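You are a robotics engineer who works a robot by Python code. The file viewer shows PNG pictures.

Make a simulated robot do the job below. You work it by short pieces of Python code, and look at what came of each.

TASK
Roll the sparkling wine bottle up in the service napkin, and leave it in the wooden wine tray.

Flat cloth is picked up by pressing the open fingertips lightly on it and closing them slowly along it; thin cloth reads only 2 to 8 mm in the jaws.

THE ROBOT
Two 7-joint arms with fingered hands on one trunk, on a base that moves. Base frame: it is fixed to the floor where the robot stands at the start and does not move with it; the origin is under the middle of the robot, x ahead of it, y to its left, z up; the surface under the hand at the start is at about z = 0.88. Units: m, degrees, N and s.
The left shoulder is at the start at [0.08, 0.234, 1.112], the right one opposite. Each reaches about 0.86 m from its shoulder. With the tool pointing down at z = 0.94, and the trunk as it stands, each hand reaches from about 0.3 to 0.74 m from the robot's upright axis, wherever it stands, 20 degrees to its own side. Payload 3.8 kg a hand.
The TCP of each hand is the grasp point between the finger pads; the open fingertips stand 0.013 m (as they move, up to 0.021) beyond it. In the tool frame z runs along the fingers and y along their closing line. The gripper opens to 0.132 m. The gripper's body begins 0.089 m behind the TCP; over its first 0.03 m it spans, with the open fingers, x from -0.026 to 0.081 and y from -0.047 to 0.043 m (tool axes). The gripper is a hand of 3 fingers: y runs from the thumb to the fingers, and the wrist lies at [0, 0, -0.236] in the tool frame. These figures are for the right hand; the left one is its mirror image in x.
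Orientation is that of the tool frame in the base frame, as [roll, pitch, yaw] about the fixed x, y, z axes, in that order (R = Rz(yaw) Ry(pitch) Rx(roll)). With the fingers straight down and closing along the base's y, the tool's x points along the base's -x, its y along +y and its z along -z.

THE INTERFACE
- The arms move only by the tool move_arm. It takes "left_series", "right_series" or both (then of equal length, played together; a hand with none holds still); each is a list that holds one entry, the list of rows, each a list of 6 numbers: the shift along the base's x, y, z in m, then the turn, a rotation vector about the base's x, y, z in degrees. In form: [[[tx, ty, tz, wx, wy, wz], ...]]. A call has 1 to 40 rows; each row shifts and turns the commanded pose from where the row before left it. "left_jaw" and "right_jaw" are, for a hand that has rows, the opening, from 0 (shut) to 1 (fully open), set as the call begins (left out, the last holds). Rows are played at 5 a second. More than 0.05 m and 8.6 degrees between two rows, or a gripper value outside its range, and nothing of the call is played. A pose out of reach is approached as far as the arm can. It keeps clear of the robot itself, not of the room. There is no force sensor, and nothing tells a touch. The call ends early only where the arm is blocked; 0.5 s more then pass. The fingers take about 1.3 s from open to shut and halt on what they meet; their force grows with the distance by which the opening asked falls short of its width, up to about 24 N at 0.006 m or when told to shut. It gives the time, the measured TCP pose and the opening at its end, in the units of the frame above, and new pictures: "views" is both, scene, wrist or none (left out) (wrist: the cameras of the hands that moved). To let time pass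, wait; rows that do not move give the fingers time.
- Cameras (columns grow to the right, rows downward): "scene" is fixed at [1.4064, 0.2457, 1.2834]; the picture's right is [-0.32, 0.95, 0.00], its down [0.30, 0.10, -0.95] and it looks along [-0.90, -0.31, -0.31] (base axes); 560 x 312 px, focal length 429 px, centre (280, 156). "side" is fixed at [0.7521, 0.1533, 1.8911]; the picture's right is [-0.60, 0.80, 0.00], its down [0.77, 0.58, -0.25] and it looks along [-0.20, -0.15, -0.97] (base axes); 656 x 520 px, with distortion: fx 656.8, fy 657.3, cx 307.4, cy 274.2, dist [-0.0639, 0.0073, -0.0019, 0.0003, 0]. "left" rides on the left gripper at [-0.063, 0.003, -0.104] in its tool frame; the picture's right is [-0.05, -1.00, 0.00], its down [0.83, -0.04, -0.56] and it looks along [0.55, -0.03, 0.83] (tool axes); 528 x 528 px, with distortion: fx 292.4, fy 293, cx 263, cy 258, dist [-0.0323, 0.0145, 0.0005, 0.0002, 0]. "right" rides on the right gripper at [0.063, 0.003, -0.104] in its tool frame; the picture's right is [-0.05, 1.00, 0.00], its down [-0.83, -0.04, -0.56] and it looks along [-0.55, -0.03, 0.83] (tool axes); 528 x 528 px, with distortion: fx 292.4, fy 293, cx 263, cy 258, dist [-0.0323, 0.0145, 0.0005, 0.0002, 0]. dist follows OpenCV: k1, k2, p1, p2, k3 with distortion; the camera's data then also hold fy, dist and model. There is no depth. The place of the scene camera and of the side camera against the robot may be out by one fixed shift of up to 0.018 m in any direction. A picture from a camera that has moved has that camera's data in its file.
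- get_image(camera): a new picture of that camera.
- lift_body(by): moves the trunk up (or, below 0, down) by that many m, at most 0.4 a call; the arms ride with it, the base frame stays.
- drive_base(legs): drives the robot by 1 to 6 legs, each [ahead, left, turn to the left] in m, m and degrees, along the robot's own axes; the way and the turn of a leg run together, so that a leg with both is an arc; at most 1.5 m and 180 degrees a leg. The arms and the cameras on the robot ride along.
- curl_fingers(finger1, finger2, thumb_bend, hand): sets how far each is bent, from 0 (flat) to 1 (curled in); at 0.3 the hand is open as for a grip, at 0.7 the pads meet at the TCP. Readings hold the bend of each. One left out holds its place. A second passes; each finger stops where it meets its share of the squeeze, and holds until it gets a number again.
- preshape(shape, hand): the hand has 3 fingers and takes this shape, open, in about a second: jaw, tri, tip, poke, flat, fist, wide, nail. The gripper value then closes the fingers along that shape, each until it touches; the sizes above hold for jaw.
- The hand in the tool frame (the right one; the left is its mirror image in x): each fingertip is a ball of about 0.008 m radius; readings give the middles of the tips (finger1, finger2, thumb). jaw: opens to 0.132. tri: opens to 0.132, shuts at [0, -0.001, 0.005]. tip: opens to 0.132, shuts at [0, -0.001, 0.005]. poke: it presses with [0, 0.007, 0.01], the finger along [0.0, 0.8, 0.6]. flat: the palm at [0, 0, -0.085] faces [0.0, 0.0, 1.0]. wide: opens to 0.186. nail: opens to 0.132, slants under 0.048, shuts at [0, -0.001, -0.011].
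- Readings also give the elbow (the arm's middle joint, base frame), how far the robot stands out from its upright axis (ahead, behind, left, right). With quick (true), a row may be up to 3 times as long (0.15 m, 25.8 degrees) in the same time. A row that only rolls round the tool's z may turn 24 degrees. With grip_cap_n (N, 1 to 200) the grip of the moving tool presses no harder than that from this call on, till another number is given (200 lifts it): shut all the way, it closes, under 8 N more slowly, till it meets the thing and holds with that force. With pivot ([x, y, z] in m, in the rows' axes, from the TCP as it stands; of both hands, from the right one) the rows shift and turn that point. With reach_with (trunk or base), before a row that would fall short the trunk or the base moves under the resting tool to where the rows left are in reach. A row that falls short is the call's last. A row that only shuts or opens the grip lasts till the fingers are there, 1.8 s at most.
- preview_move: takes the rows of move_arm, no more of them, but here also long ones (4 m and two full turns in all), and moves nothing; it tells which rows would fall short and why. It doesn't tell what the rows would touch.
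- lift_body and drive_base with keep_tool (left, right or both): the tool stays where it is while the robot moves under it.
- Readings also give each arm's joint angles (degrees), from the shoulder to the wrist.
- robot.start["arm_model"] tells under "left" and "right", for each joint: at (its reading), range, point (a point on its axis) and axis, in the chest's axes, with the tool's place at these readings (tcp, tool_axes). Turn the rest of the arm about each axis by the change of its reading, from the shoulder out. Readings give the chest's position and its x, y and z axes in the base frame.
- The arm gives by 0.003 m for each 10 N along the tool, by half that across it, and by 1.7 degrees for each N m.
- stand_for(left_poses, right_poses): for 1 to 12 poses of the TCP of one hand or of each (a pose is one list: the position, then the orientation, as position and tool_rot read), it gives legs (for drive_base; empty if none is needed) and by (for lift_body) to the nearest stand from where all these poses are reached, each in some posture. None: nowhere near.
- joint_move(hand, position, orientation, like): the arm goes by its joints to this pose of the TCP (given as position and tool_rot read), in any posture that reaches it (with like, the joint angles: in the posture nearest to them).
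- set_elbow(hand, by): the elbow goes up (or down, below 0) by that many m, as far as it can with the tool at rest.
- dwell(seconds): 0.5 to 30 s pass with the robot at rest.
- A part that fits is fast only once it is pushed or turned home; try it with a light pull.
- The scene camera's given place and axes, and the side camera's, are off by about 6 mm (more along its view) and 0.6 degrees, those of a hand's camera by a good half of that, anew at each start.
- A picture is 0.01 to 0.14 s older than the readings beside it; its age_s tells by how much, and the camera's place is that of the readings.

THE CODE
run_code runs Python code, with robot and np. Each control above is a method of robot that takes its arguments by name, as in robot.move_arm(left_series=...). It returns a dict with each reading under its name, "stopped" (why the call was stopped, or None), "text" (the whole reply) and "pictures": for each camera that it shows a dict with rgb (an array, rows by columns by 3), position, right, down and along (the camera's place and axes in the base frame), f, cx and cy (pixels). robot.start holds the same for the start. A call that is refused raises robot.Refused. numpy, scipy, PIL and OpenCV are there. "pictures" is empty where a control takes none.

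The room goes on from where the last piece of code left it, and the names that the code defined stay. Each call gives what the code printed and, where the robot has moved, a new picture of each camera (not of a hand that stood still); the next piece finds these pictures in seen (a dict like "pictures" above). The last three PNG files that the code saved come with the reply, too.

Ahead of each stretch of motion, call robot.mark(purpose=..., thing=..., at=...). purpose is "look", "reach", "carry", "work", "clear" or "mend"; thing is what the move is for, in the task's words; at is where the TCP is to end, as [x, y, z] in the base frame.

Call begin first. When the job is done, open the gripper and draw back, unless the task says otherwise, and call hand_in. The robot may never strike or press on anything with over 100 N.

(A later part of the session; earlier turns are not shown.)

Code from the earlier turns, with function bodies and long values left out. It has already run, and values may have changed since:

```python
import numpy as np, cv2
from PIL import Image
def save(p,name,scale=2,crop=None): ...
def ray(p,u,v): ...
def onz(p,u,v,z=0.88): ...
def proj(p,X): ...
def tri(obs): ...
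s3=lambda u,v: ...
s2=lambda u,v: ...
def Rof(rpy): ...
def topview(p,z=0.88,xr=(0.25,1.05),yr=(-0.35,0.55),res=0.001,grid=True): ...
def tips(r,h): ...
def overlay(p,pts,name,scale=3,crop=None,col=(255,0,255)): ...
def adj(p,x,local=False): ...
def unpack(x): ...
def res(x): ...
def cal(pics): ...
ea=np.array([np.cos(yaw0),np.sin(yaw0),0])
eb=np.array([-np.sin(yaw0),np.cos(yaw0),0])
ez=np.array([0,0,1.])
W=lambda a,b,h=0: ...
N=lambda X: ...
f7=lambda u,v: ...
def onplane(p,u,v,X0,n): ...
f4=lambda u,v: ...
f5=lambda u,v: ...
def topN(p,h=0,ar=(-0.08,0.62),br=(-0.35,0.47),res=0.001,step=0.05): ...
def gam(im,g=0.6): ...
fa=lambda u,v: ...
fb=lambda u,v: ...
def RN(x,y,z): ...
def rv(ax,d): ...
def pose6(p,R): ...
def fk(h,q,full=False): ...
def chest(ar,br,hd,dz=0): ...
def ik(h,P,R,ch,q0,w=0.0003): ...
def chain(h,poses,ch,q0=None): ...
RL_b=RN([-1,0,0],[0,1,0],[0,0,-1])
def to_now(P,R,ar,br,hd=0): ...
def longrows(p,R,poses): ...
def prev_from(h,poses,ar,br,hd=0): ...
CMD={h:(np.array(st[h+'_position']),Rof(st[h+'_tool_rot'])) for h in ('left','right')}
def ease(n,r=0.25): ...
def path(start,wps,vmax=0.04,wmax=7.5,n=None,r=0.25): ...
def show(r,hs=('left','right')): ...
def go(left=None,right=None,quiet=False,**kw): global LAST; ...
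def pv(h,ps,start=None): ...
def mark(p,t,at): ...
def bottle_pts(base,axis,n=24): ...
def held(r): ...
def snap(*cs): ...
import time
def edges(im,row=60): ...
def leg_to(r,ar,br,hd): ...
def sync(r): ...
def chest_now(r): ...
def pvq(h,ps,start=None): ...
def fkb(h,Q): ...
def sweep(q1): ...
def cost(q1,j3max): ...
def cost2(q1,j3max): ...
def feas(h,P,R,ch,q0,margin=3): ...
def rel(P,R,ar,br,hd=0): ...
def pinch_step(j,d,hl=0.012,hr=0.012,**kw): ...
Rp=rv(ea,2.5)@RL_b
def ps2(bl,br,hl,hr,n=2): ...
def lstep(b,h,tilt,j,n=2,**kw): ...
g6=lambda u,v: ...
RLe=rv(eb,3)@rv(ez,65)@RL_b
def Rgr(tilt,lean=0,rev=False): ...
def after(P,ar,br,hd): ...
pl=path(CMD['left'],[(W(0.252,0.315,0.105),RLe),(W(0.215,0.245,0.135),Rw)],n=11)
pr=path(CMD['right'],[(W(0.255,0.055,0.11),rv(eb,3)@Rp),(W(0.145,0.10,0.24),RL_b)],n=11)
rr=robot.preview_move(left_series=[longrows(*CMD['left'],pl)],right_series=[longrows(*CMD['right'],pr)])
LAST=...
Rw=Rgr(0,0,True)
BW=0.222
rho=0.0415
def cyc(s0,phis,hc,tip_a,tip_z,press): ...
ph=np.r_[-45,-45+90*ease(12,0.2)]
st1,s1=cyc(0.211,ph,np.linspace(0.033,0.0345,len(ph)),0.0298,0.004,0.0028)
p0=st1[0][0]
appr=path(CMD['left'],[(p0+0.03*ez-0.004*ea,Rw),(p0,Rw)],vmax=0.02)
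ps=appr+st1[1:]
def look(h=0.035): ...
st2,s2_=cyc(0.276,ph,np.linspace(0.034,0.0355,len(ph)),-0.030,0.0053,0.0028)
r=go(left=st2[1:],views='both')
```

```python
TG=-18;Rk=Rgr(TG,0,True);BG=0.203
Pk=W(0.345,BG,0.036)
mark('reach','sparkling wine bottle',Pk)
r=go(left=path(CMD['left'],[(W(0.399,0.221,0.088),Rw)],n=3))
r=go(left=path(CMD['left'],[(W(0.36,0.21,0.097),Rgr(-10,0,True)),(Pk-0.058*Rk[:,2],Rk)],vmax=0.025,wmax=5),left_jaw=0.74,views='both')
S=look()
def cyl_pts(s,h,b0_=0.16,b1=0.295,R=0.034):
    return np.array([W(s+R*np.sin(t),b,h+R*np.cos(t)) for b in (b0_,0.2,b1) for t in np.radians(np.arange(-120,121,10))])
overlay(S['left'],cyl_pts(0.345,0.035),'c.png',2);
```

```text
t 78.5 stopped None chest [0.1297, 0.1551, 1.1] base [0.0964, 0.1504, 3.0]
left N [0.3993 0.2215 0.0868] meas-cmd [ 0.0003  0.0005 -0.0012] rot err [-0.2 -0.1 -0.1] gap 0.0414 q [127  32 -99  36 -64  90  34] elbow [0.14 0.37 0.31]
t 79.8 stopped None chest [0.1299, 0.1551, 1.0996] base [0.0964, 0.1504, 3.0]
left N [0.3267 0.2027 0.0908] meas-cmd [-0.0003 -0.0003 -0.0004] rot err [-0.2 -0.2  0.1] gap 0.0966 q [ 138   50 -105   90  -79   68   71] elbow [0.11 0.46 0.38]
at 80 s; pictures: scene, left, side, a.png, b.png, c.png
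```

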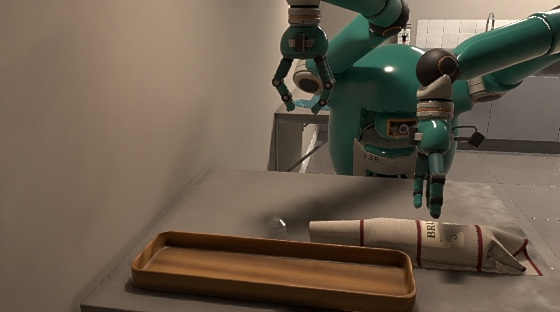

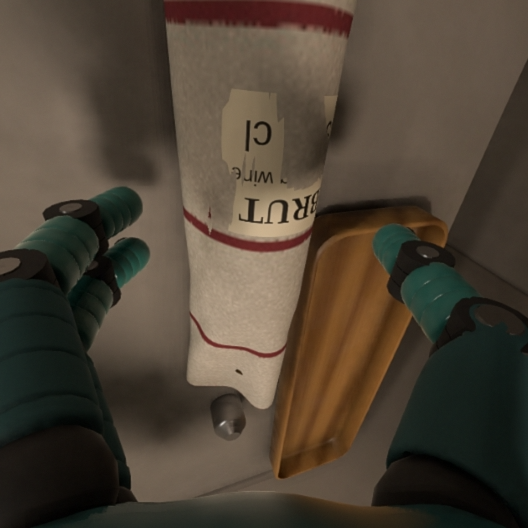

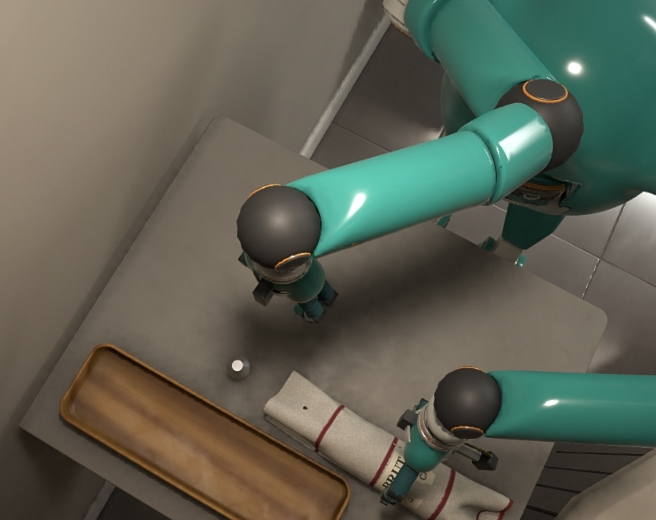

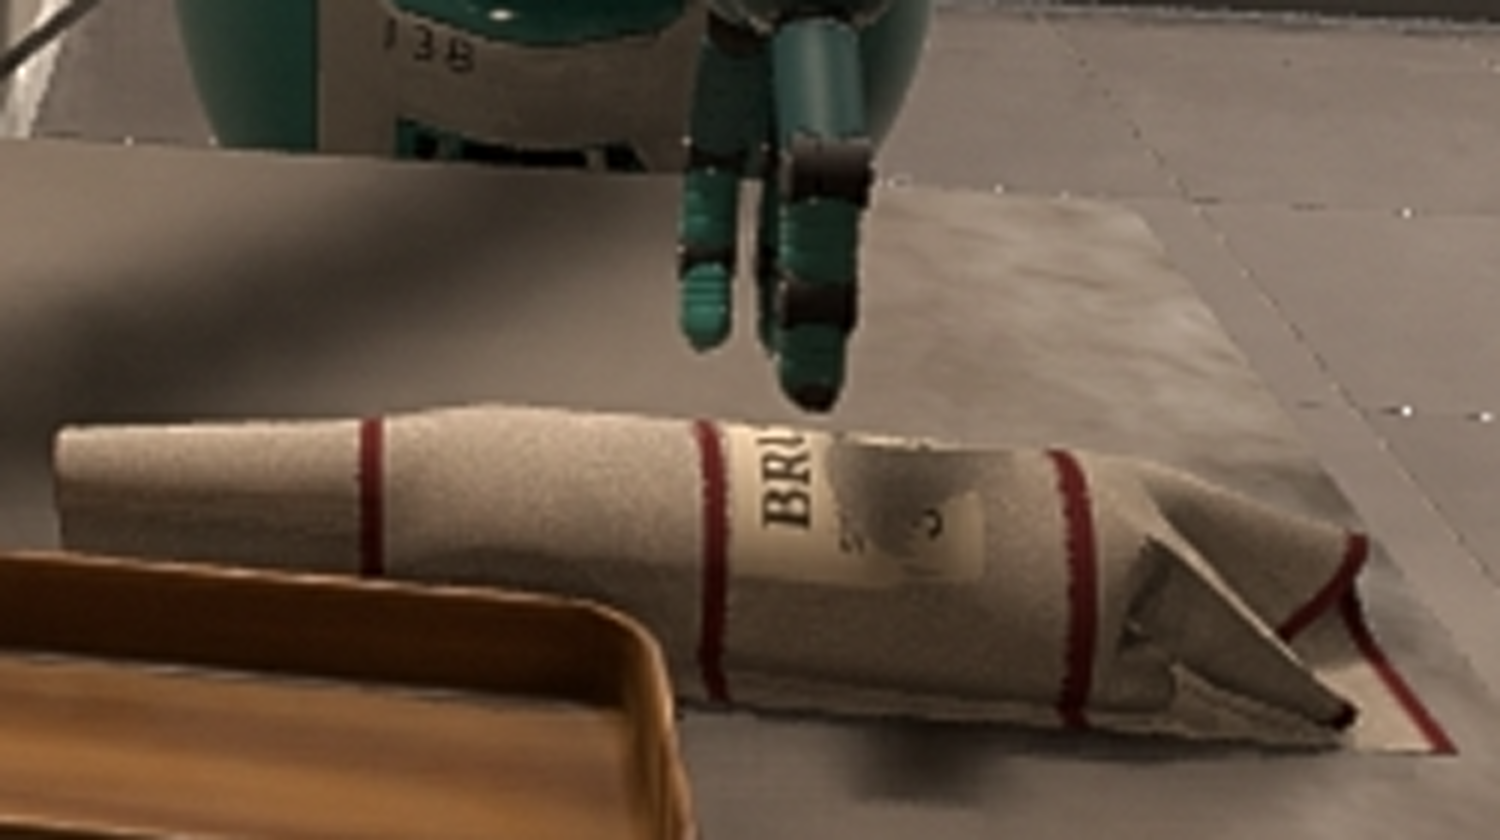

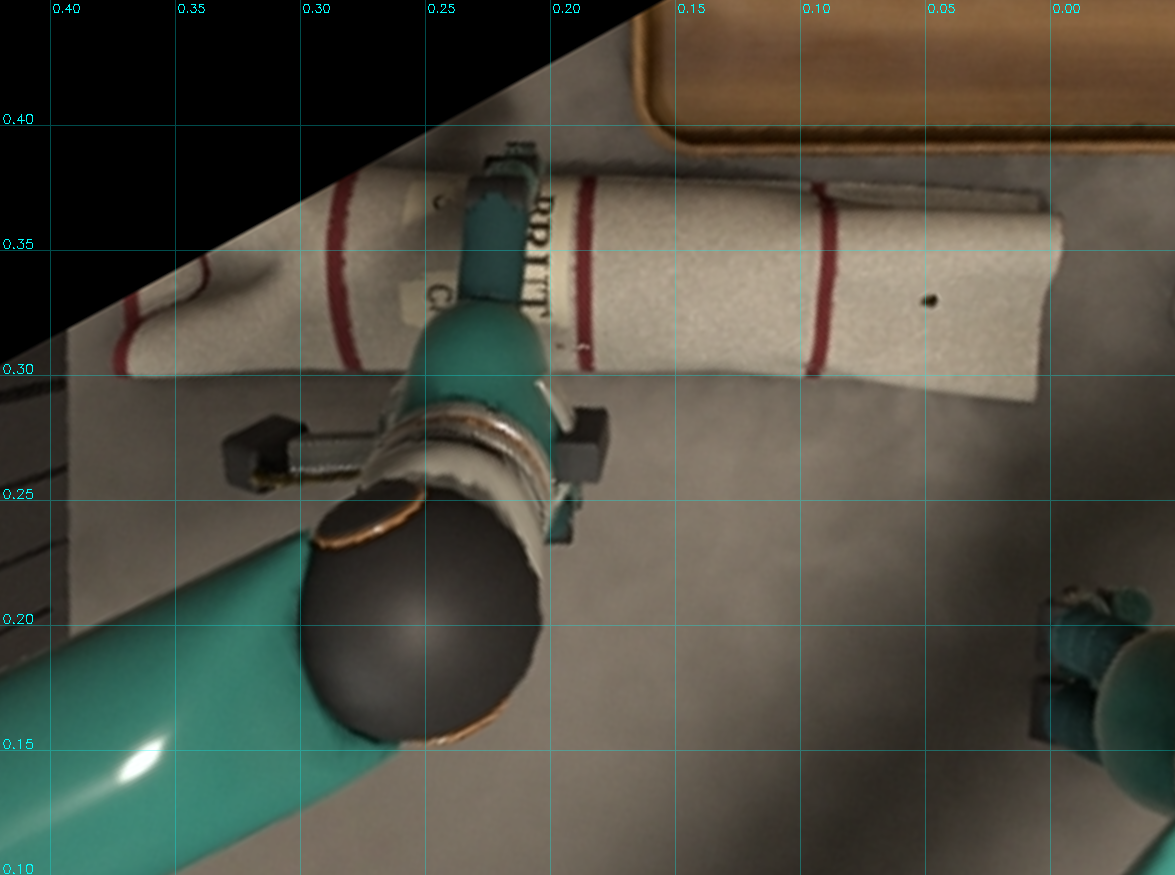

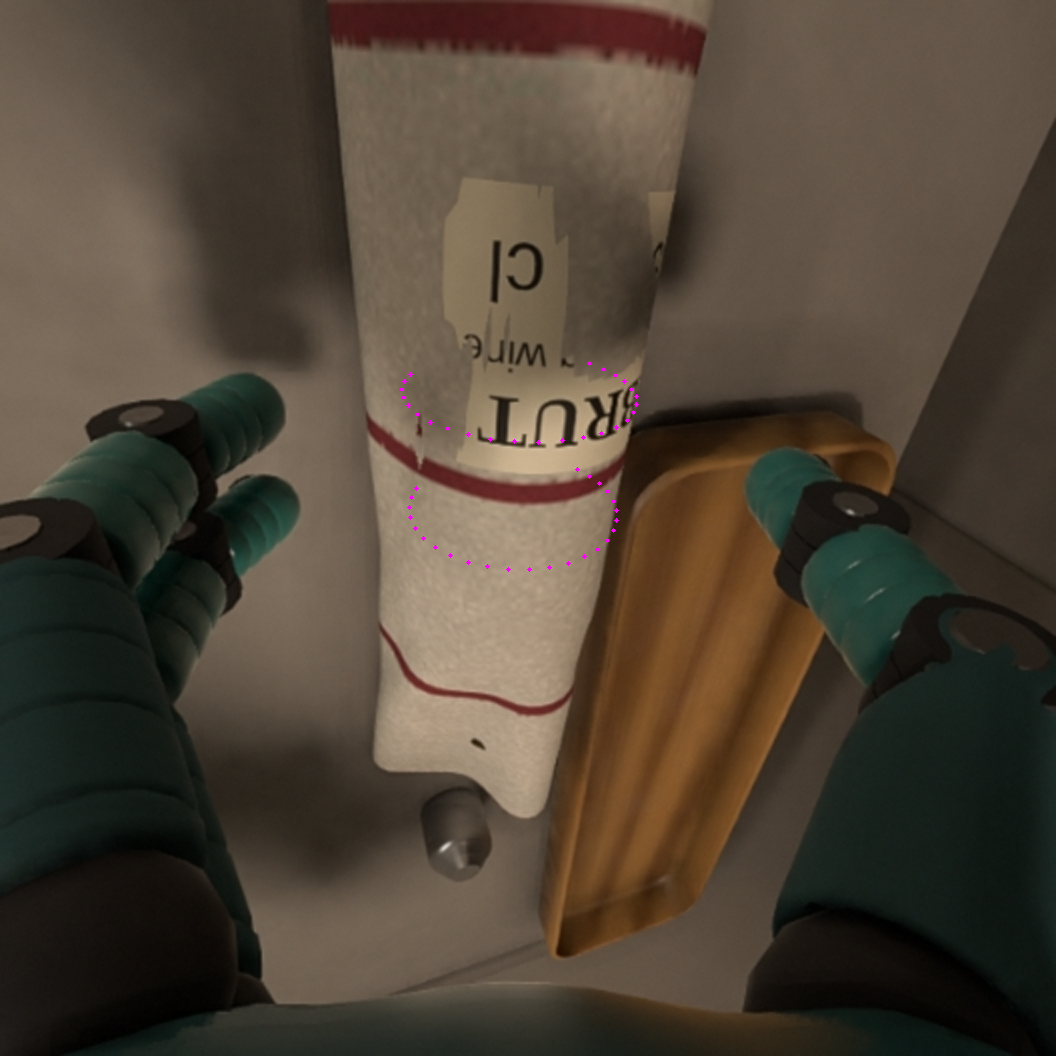

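```python
A=seen['left']['rgb'];time.sleep(1.5);S=snap('left','side','scene');B_=S['left']['rgb']
Image.fromarray(np.hstack([cv2.resize(x[0:450,130:400],None,fx=2,fy=2) for x in (A,B_)])).save('a.png')
Image.fromarray(topN(S['side'],0.035,ar=(0.25,0.45),br=(-0.05,0.42),res=0.0004,step=0.025)).save('b.png')
print(np.abs(cv2.GaussianBlur(A,(5,5),0).astype(float)-cv2.GaussianBlur(B_,(5,5),0)).max())
```

```text
13.0
at 80 s; pictures: a.png, b.png
```

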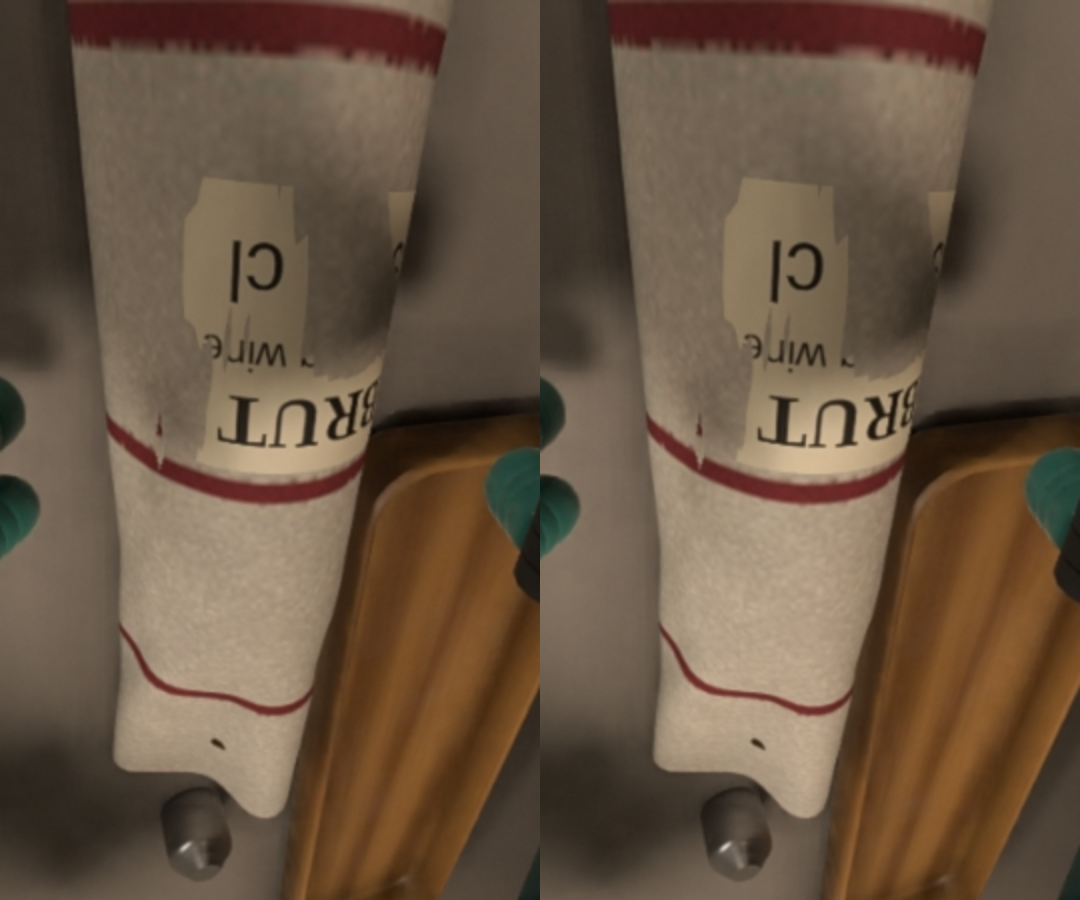

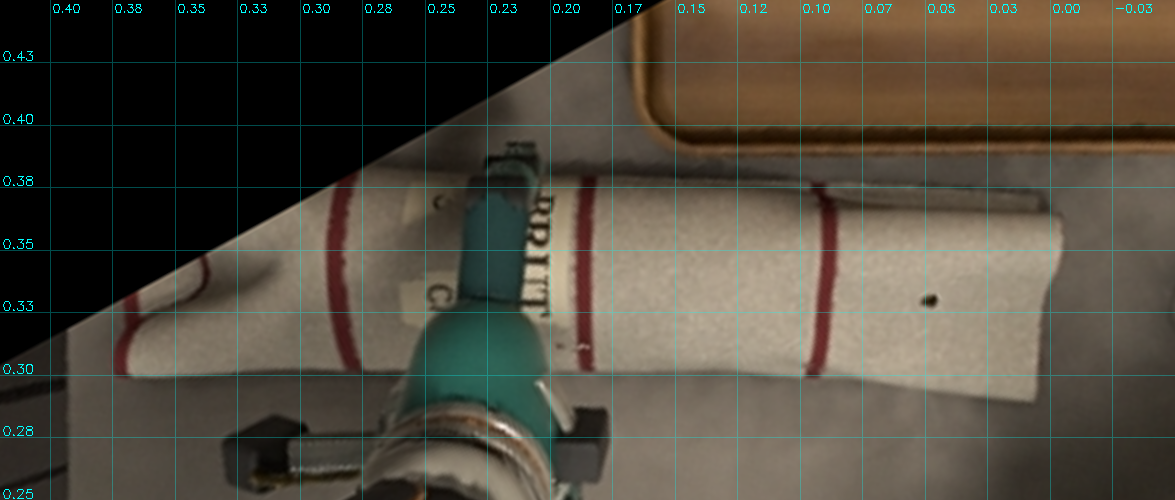

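```python
Pk=W(0.339,BG,0.0355)
mark('reach','sparkling wine bottle',Pk)
r=go(left=path(CMD['left'],[(Pk-0.03*Rk[:,2],Rk),(Pk,Rk)],vmax=0.014),left_jaw=0.72)
r=go(left=[CMD['left']],left_jaw=0.0,views='both')
print(r['left_fingertips'],r['left_bend'])
S=look()
```

```text
t 81.3 stopped None chest [0.1297, 0.1551, 1.0996] base [0.0964, 0.1504, 3.0]
left N [0.3403 0.2029 0.0359] meas-cmd [ 0.0013 -0.0001  0.0004] rot err [-0.2 -0.   0.2] gap 0.0966 q [ 132   48 -107   89  -83   63   72] elbow [0.13 0.45 0.35]
t 83.0 stopped None chest [0.1298, 0.1551, 1.0996] base [0.0964, 0.1504, 3.0]
left N [0.3405 0.2027 0.0362] meas-cmd [ 0.0015 -0.0003  0.0007] rot err [-0.3 -0.   0.1] gap 0.0646 q [ 132   48 -107   89  -83   63   72] elbow [0.13 0.45 0.35]
[[-0.0121, 0.0365, 0.0044], [0.0121, 0.0366, 0.0046], [-0.0002, -0.0445, 0.0042]] [0.53, 0.53, 0.48]
at 83 s; pictures: scene, left, side, a.png, b.png
```

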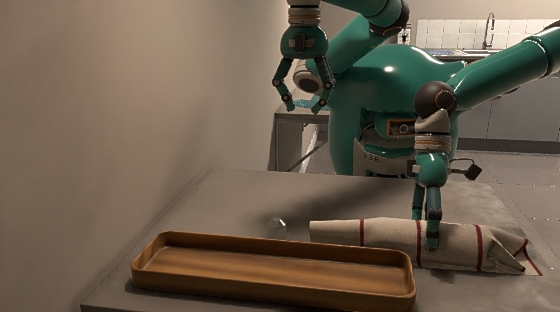

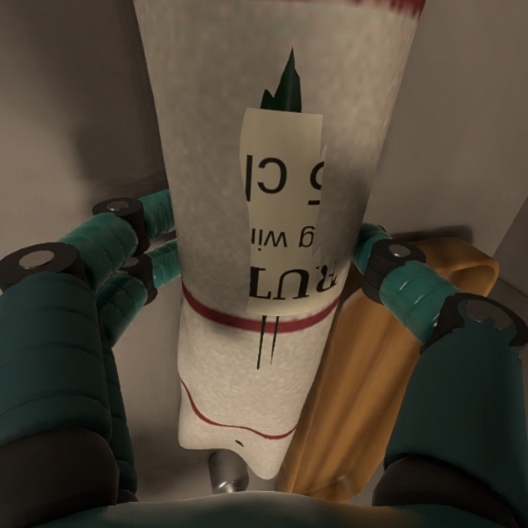

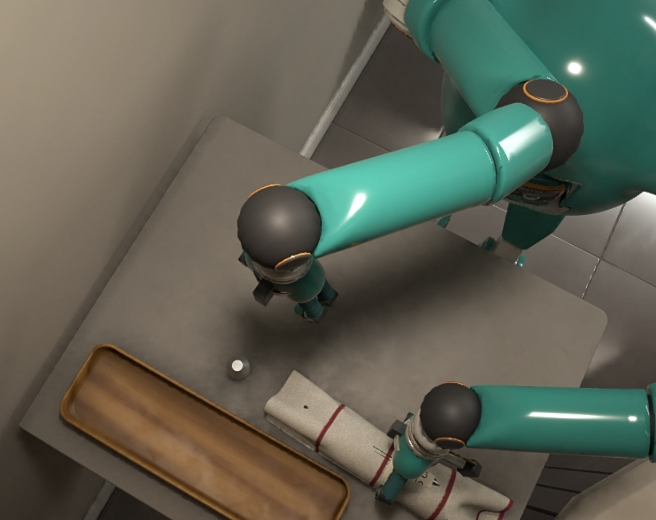

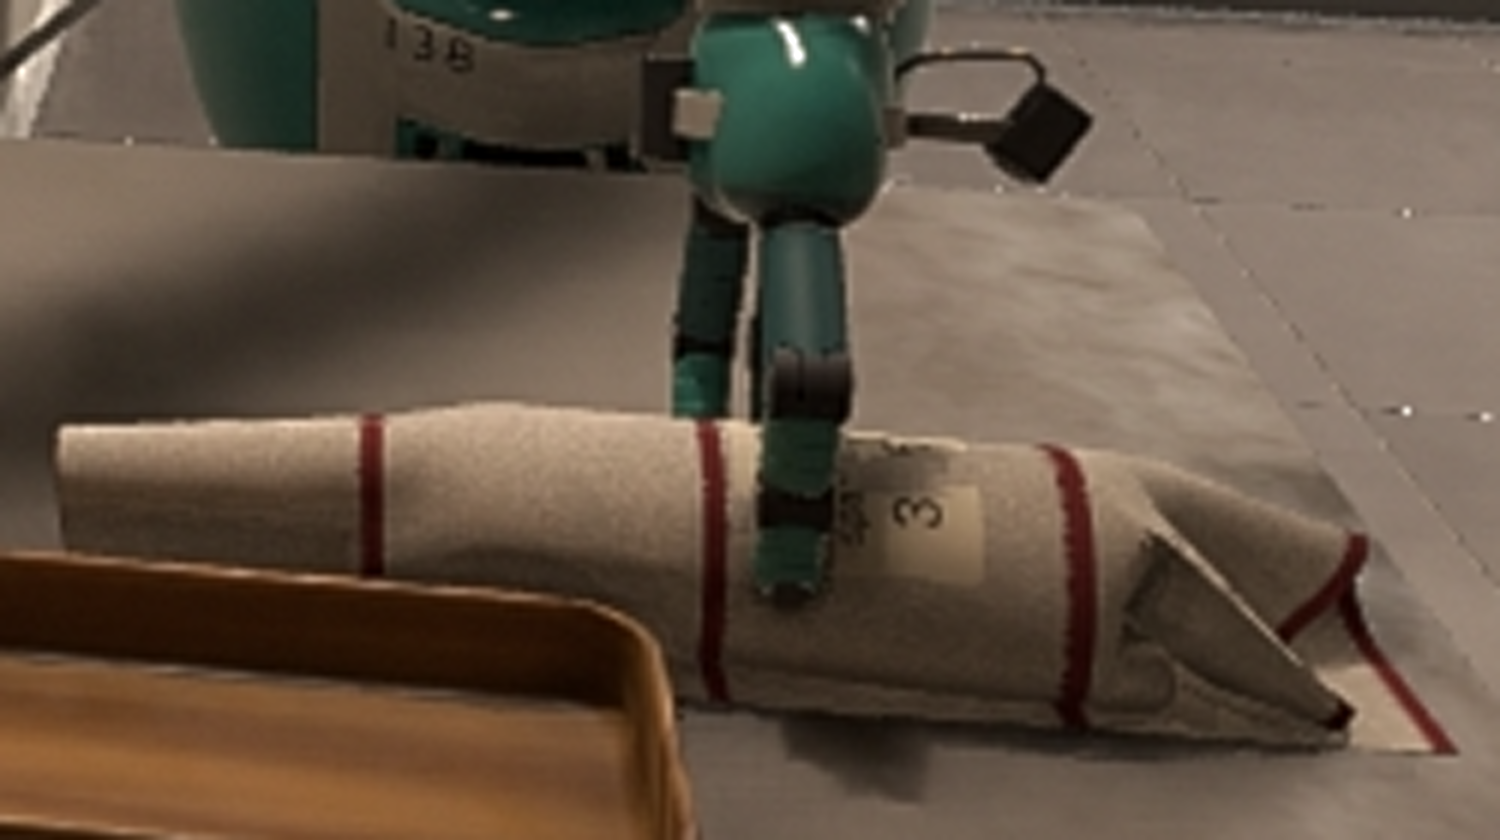

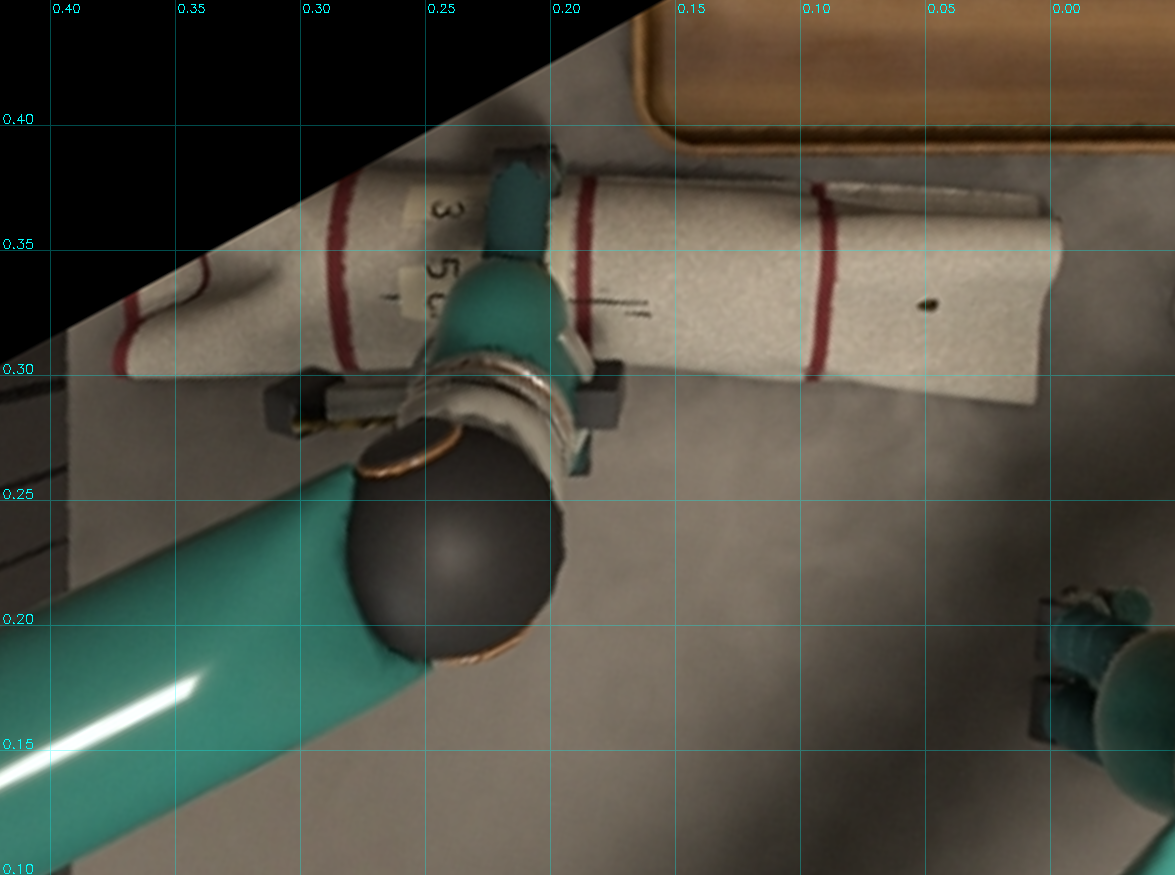

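```python
mark('carry','sparkling wine bottle',W(0.45,-0.03,0.042))
r=go(left=path(CMD['left'],[(W(0.339,BG,0.075),Rgr(-13,0,True))],vmax=0.009),views='both')
print(r['left_fingertips'],r['left_bend'])
S=look(0.075)
```

```text
t 85.1 stopped None chest [0.1298, 0.1551, 1.0996] base [0.0964, 0.1504, 3.0]
left N [0.3395 0.2021 0.075 ] meas-cmd [ 0.0005 -0.0009  0.    ] rot err [-0.1 -0.1  0. ] gap 0.0436 q [ 134   48 -103   82  -75   71   64] elbow [0.12 0.45 0.36]
[[-0.0125, 0.0125, 0.0062], [0.012, 0.0134, 0.006], [0.0001, -0.0483, 0.0041]] [0.67, 0.66, 0.47]
at 85 s; pictures: scene, left, side, a.png, b.png
```

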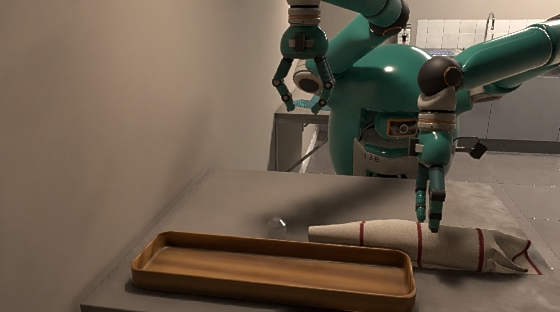

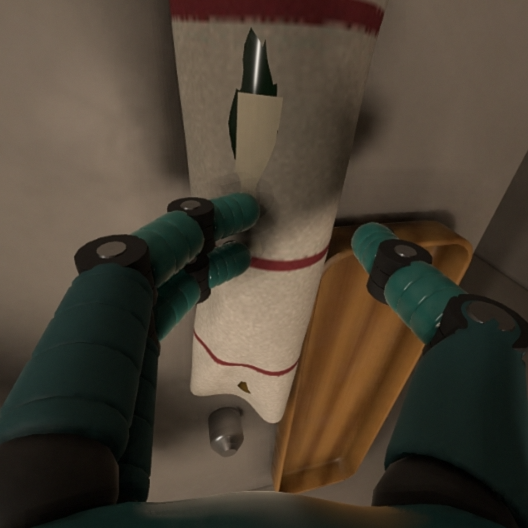

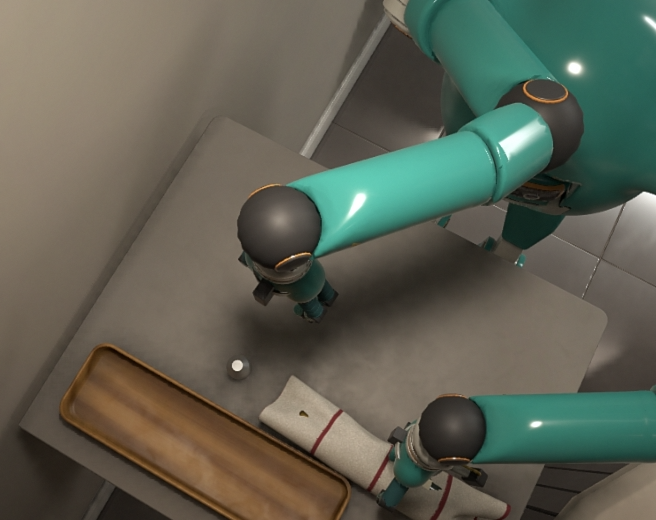

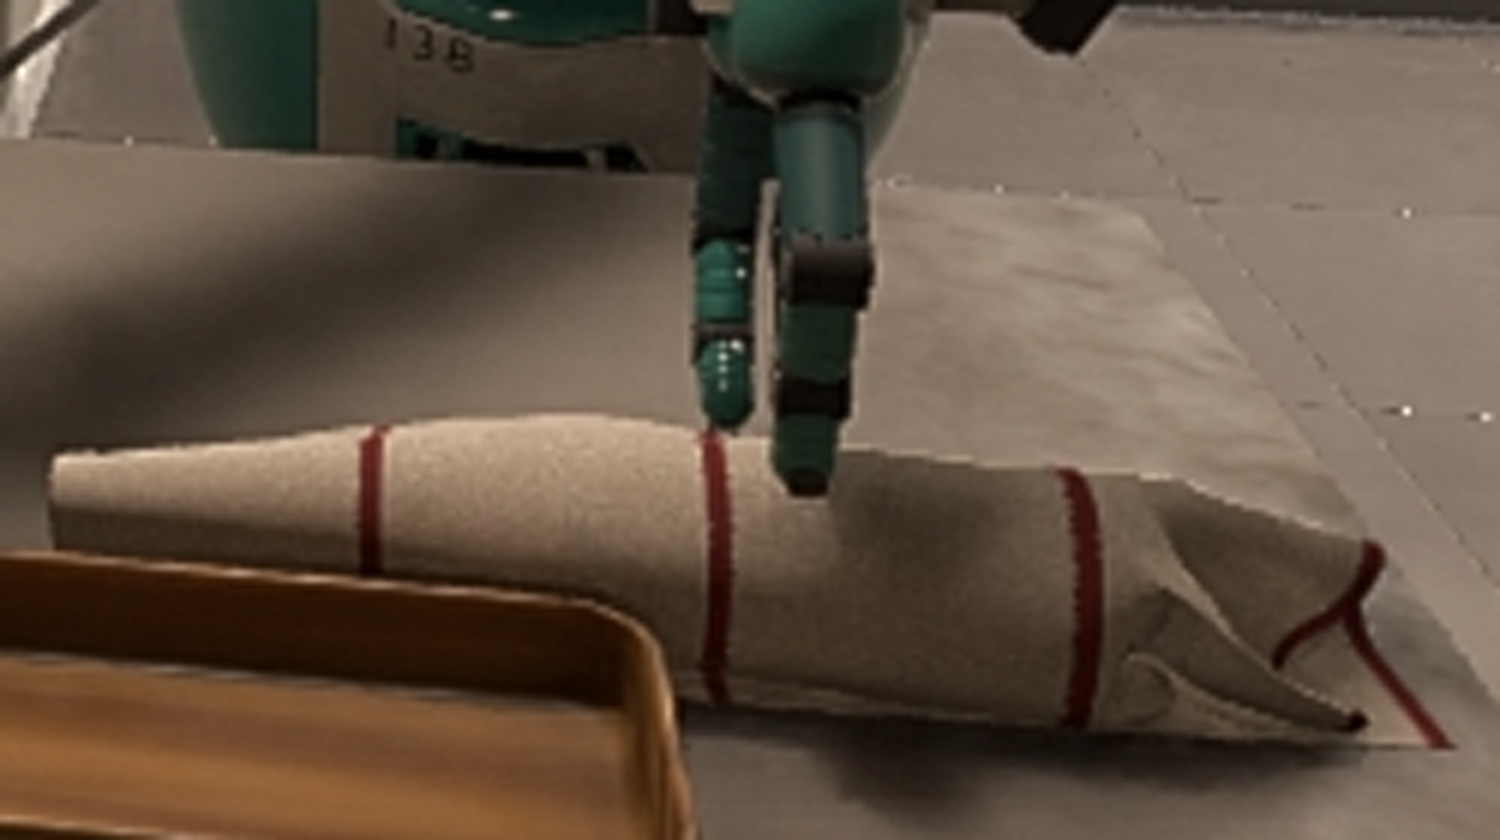

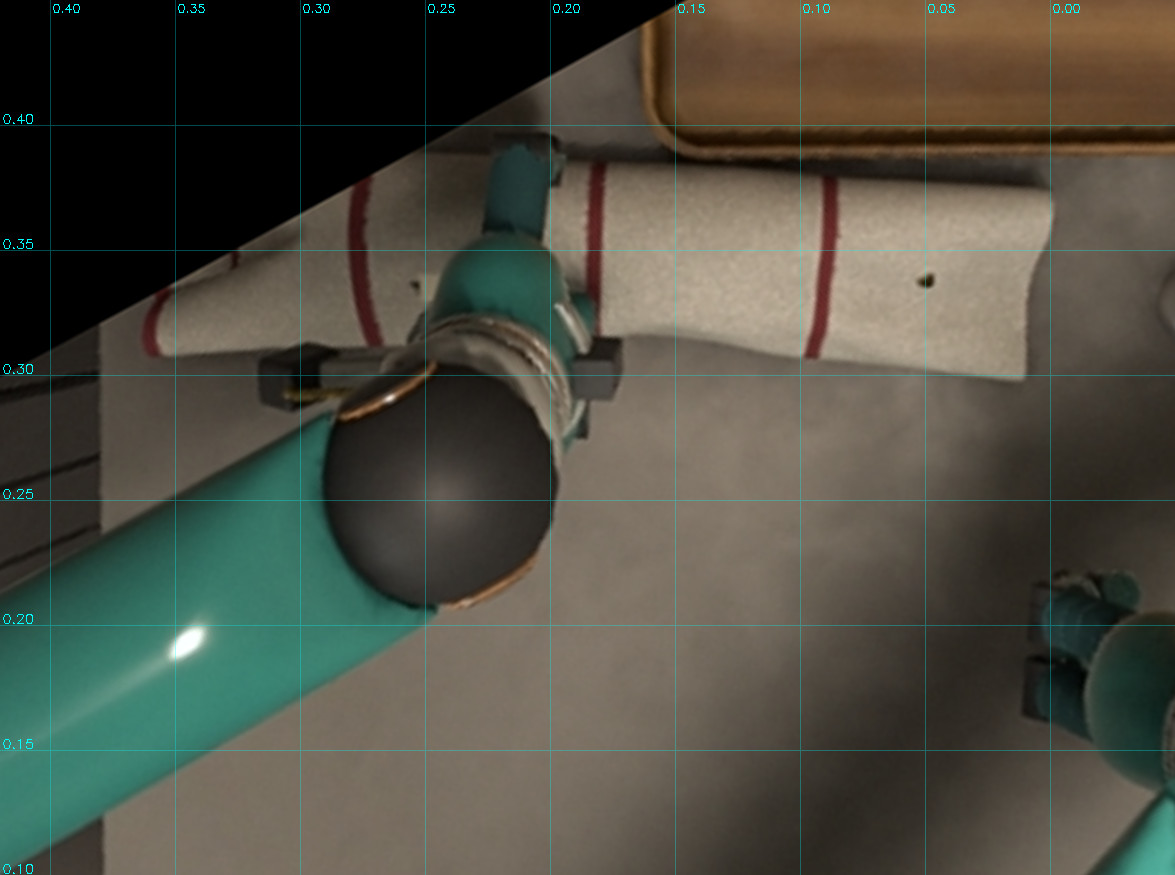

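```python
mark('mend','sparkling wine bottle',W(0.348,BG,0.02))
r=go(left=path(CMD['left'],[(W(0.342,BG,0.087),Rgr(-10,0,True))],n=2),left_jaw=0.36)
r=go(left=path(CMD['left'],[(W(0.348,BG,0.08),Rw)],n=4),left_jaw=0.78,views='both')
print(r['left_fingertips'])
S=look(0.035)
overlay(S['left'],cyl_pts(0.348,0.035),'c.png',2);
```

```text
t 86.3 stopped None chest [0.1299, 0.1551, 1.0996] base [0.0964, 0.1504, 3.0]
left N [0.3425 0.2025 0.0868] meas-cmd [ 0.0005 -0.0005 -0.0002] rot err [ 0.1 -0.1 -0. ] gap 0.047 q [ 134   46 -102   77  -72   75   60] elbow [0.12 0.44 0.36]
t 87.5 stopped None chest [0.1297, 0.1552, 1.0996] base [0.0964, 0.1504, 3.0]
left N [0.3471 0.2018 0.0787] meas-cmd [-0.0009 -0.0012 -0.0013] rot err [-0.2 -0.1 -0.1] gap 0.1012 q [130  40 -99  61 -64  84  49] elbow [0.13 0.41 0.33]
[[-0.0121, 0.0593, 0.0064], [0.0119, 0.0589, 0.0048], [-0.0002, -0.0602, 0.0041]]
at 88 s; pictures: scene, left, side, a.png, b.png, c.png
```

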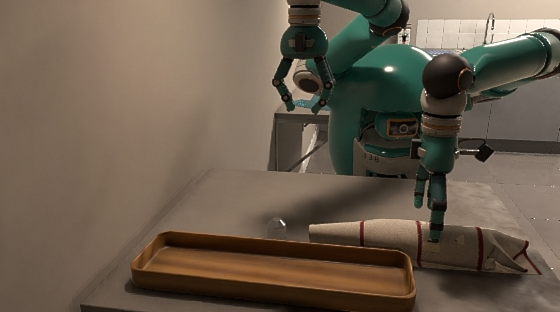

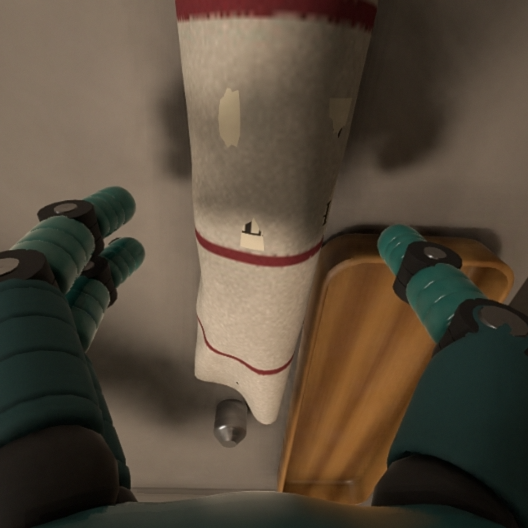

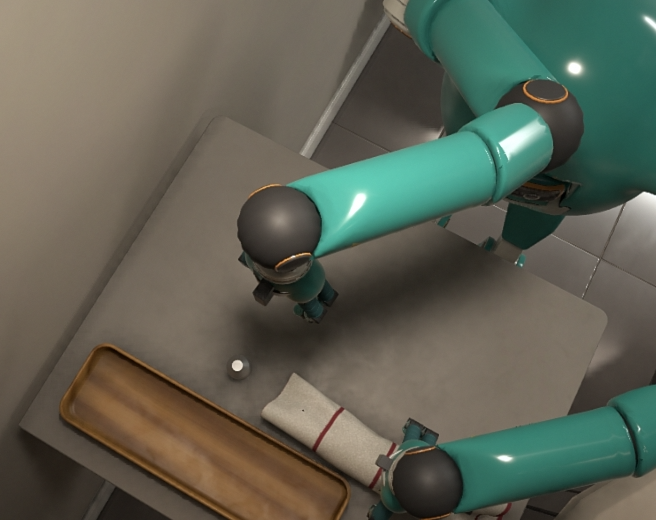

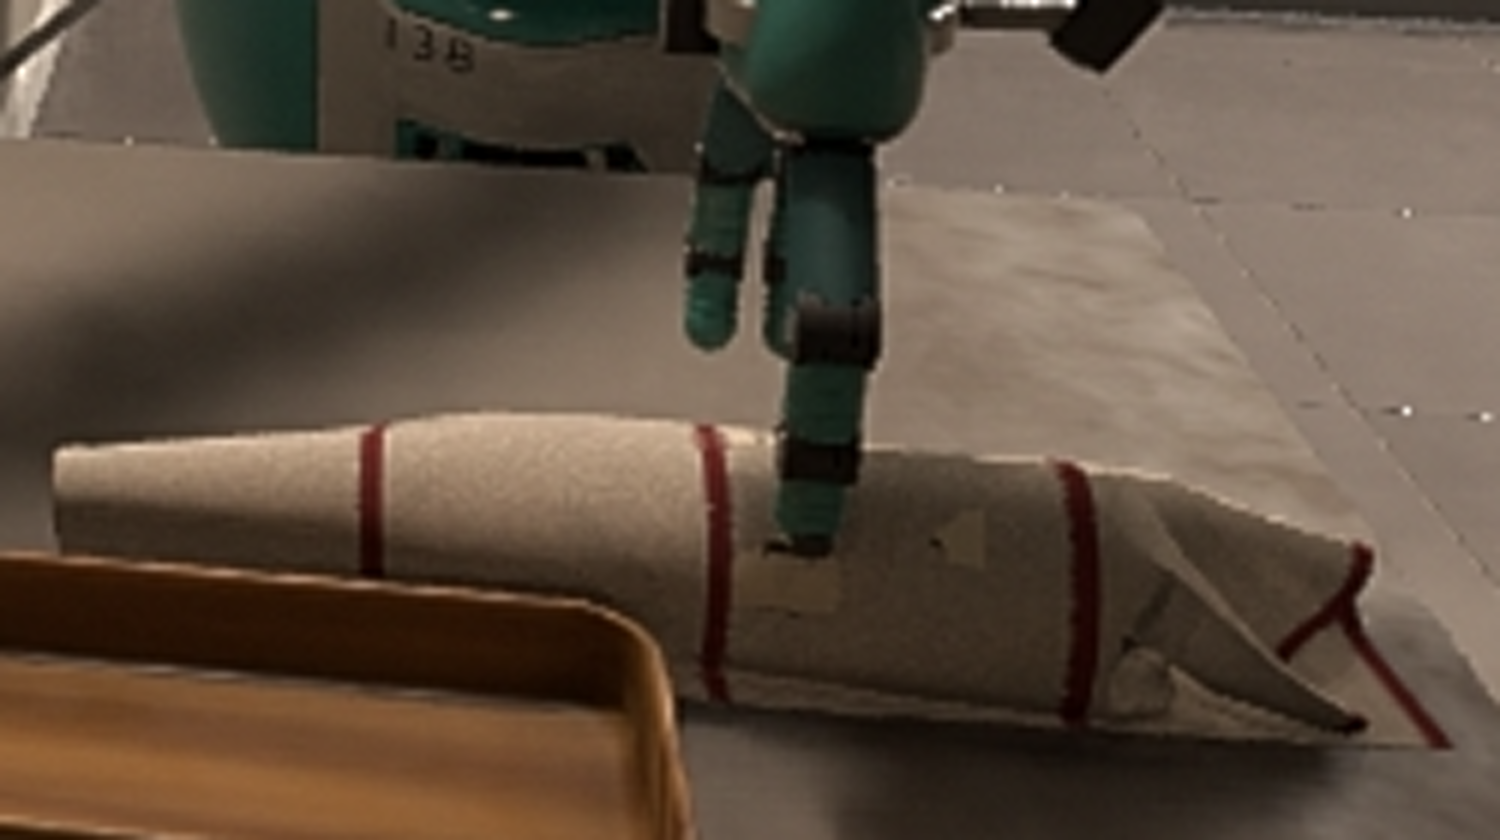

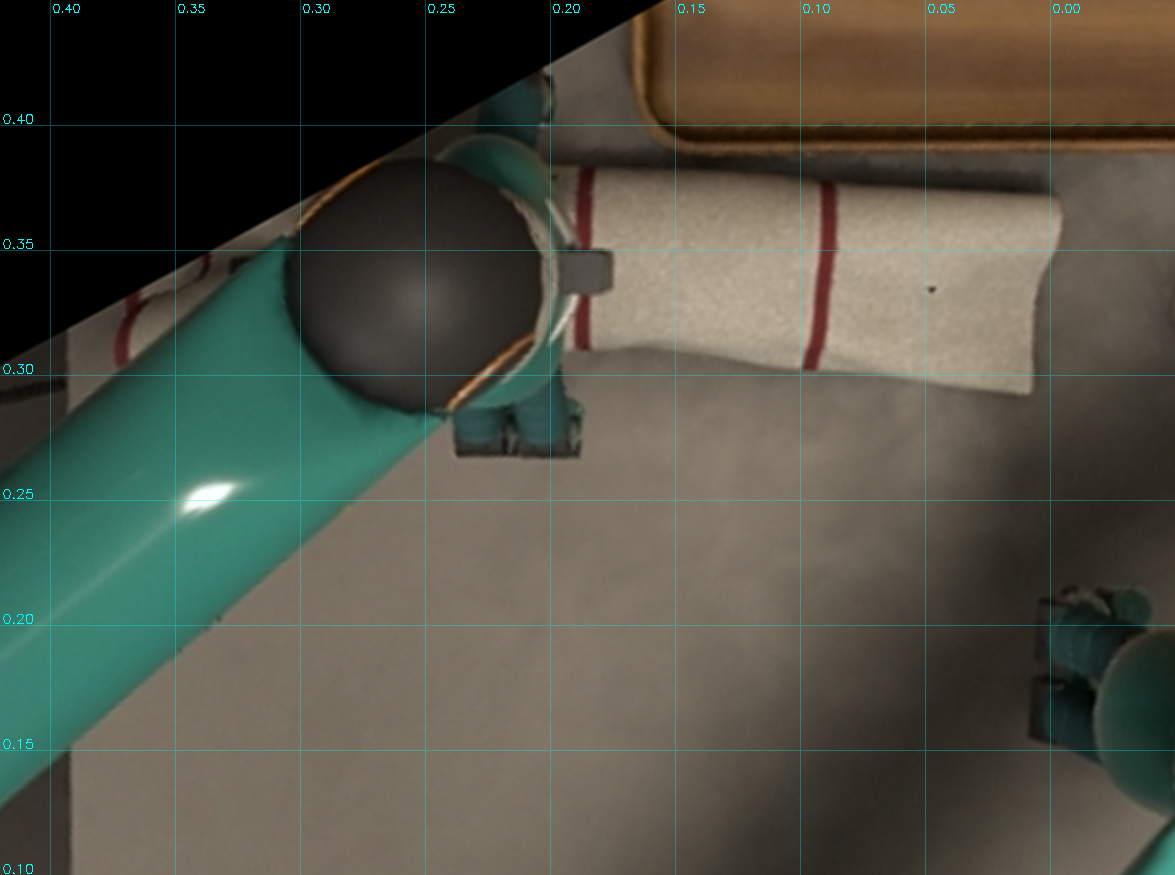

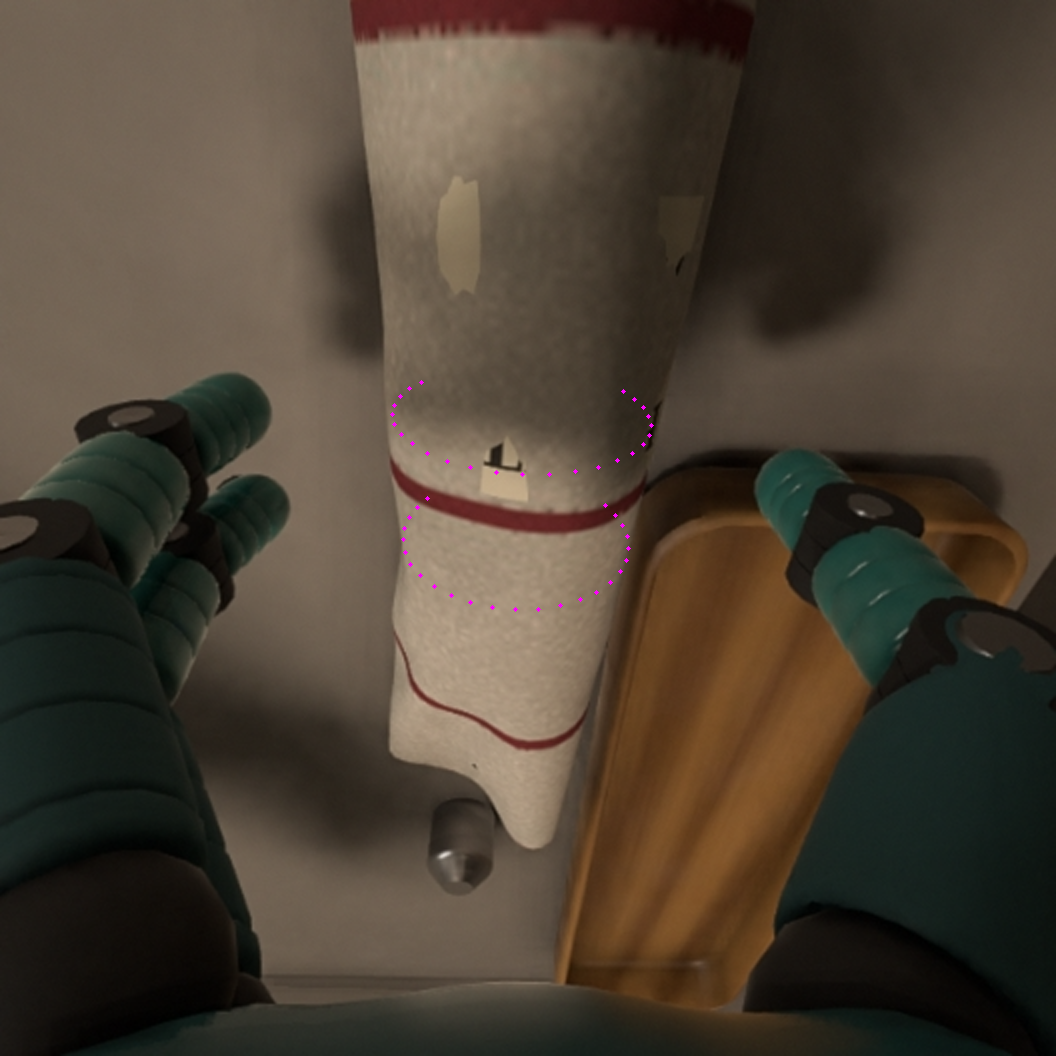

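```python
Rk=rv(ez,-4)@Rw
Pk=W(0.3495,BG,0.020)
mark('mend','sparkling wine bottle',Pk)
r=go(left=path(CMD['left'],[(Pk+0.03*ez,Rk),(Pk,Rk)],vmax=0.014))
r=go(left=[CMD['left']]*2,left_jaw=0.55)
r=go(left=[CMD['left']],left_jaw=0.0,views='both')
print(r['left_fingertips'],r['left_bend'])
S=look(0.035)
```

```text
t 88.8 stopped None chest [0.1298, 0.156, 1.1002] base [0.0964, 0.1504, 3.0]
left N [0.348  0.2021 0.0203] meas-cmd [-0.0015 -0.0009  0.0003] rot err [-0.2 -0.2  0. ] gap 0.1012 q [ 125   39 -102   63  -65   77   46] elbow [0.14 0.41 0.31]
t 90.5 stopped None chest [0.1297, 0.156, 1.1002] base [0.0964, 0.1504, 3.0]
left N [0.3481 0.2024 0.0208] meas-cmd [-0.0014 -0.0006  0.0008] rot err [-0.2 -0.2  0.1] gap 0.0723 q [ 125   39 -102   63  -65   77   46] elbow [0.14 0.41 0.31]
t 91.8 stopped None chest [0.1297, 0.156, 1.1002] base [0.0964, 0.1504, 3.0]
left N [0.3478 0.2025 0.02  ] meas-cmd [-0.0017 -0.0005  0.    ] rot err [-0.2 -0.1  0.1] gap 0.0556 q [ 125   39 -102   63  -65   77   46] elbow [0.14 0.41 0.31]
[[-0.012, 0.0353, 0.0057], [0.0117, 0.0337, 0.0057], [-0.0004, -0.0391, 0.004]] [0.54, 0.54, 0.52]
at 92 s; pictures: scene, left, side, a.png, b.png
```

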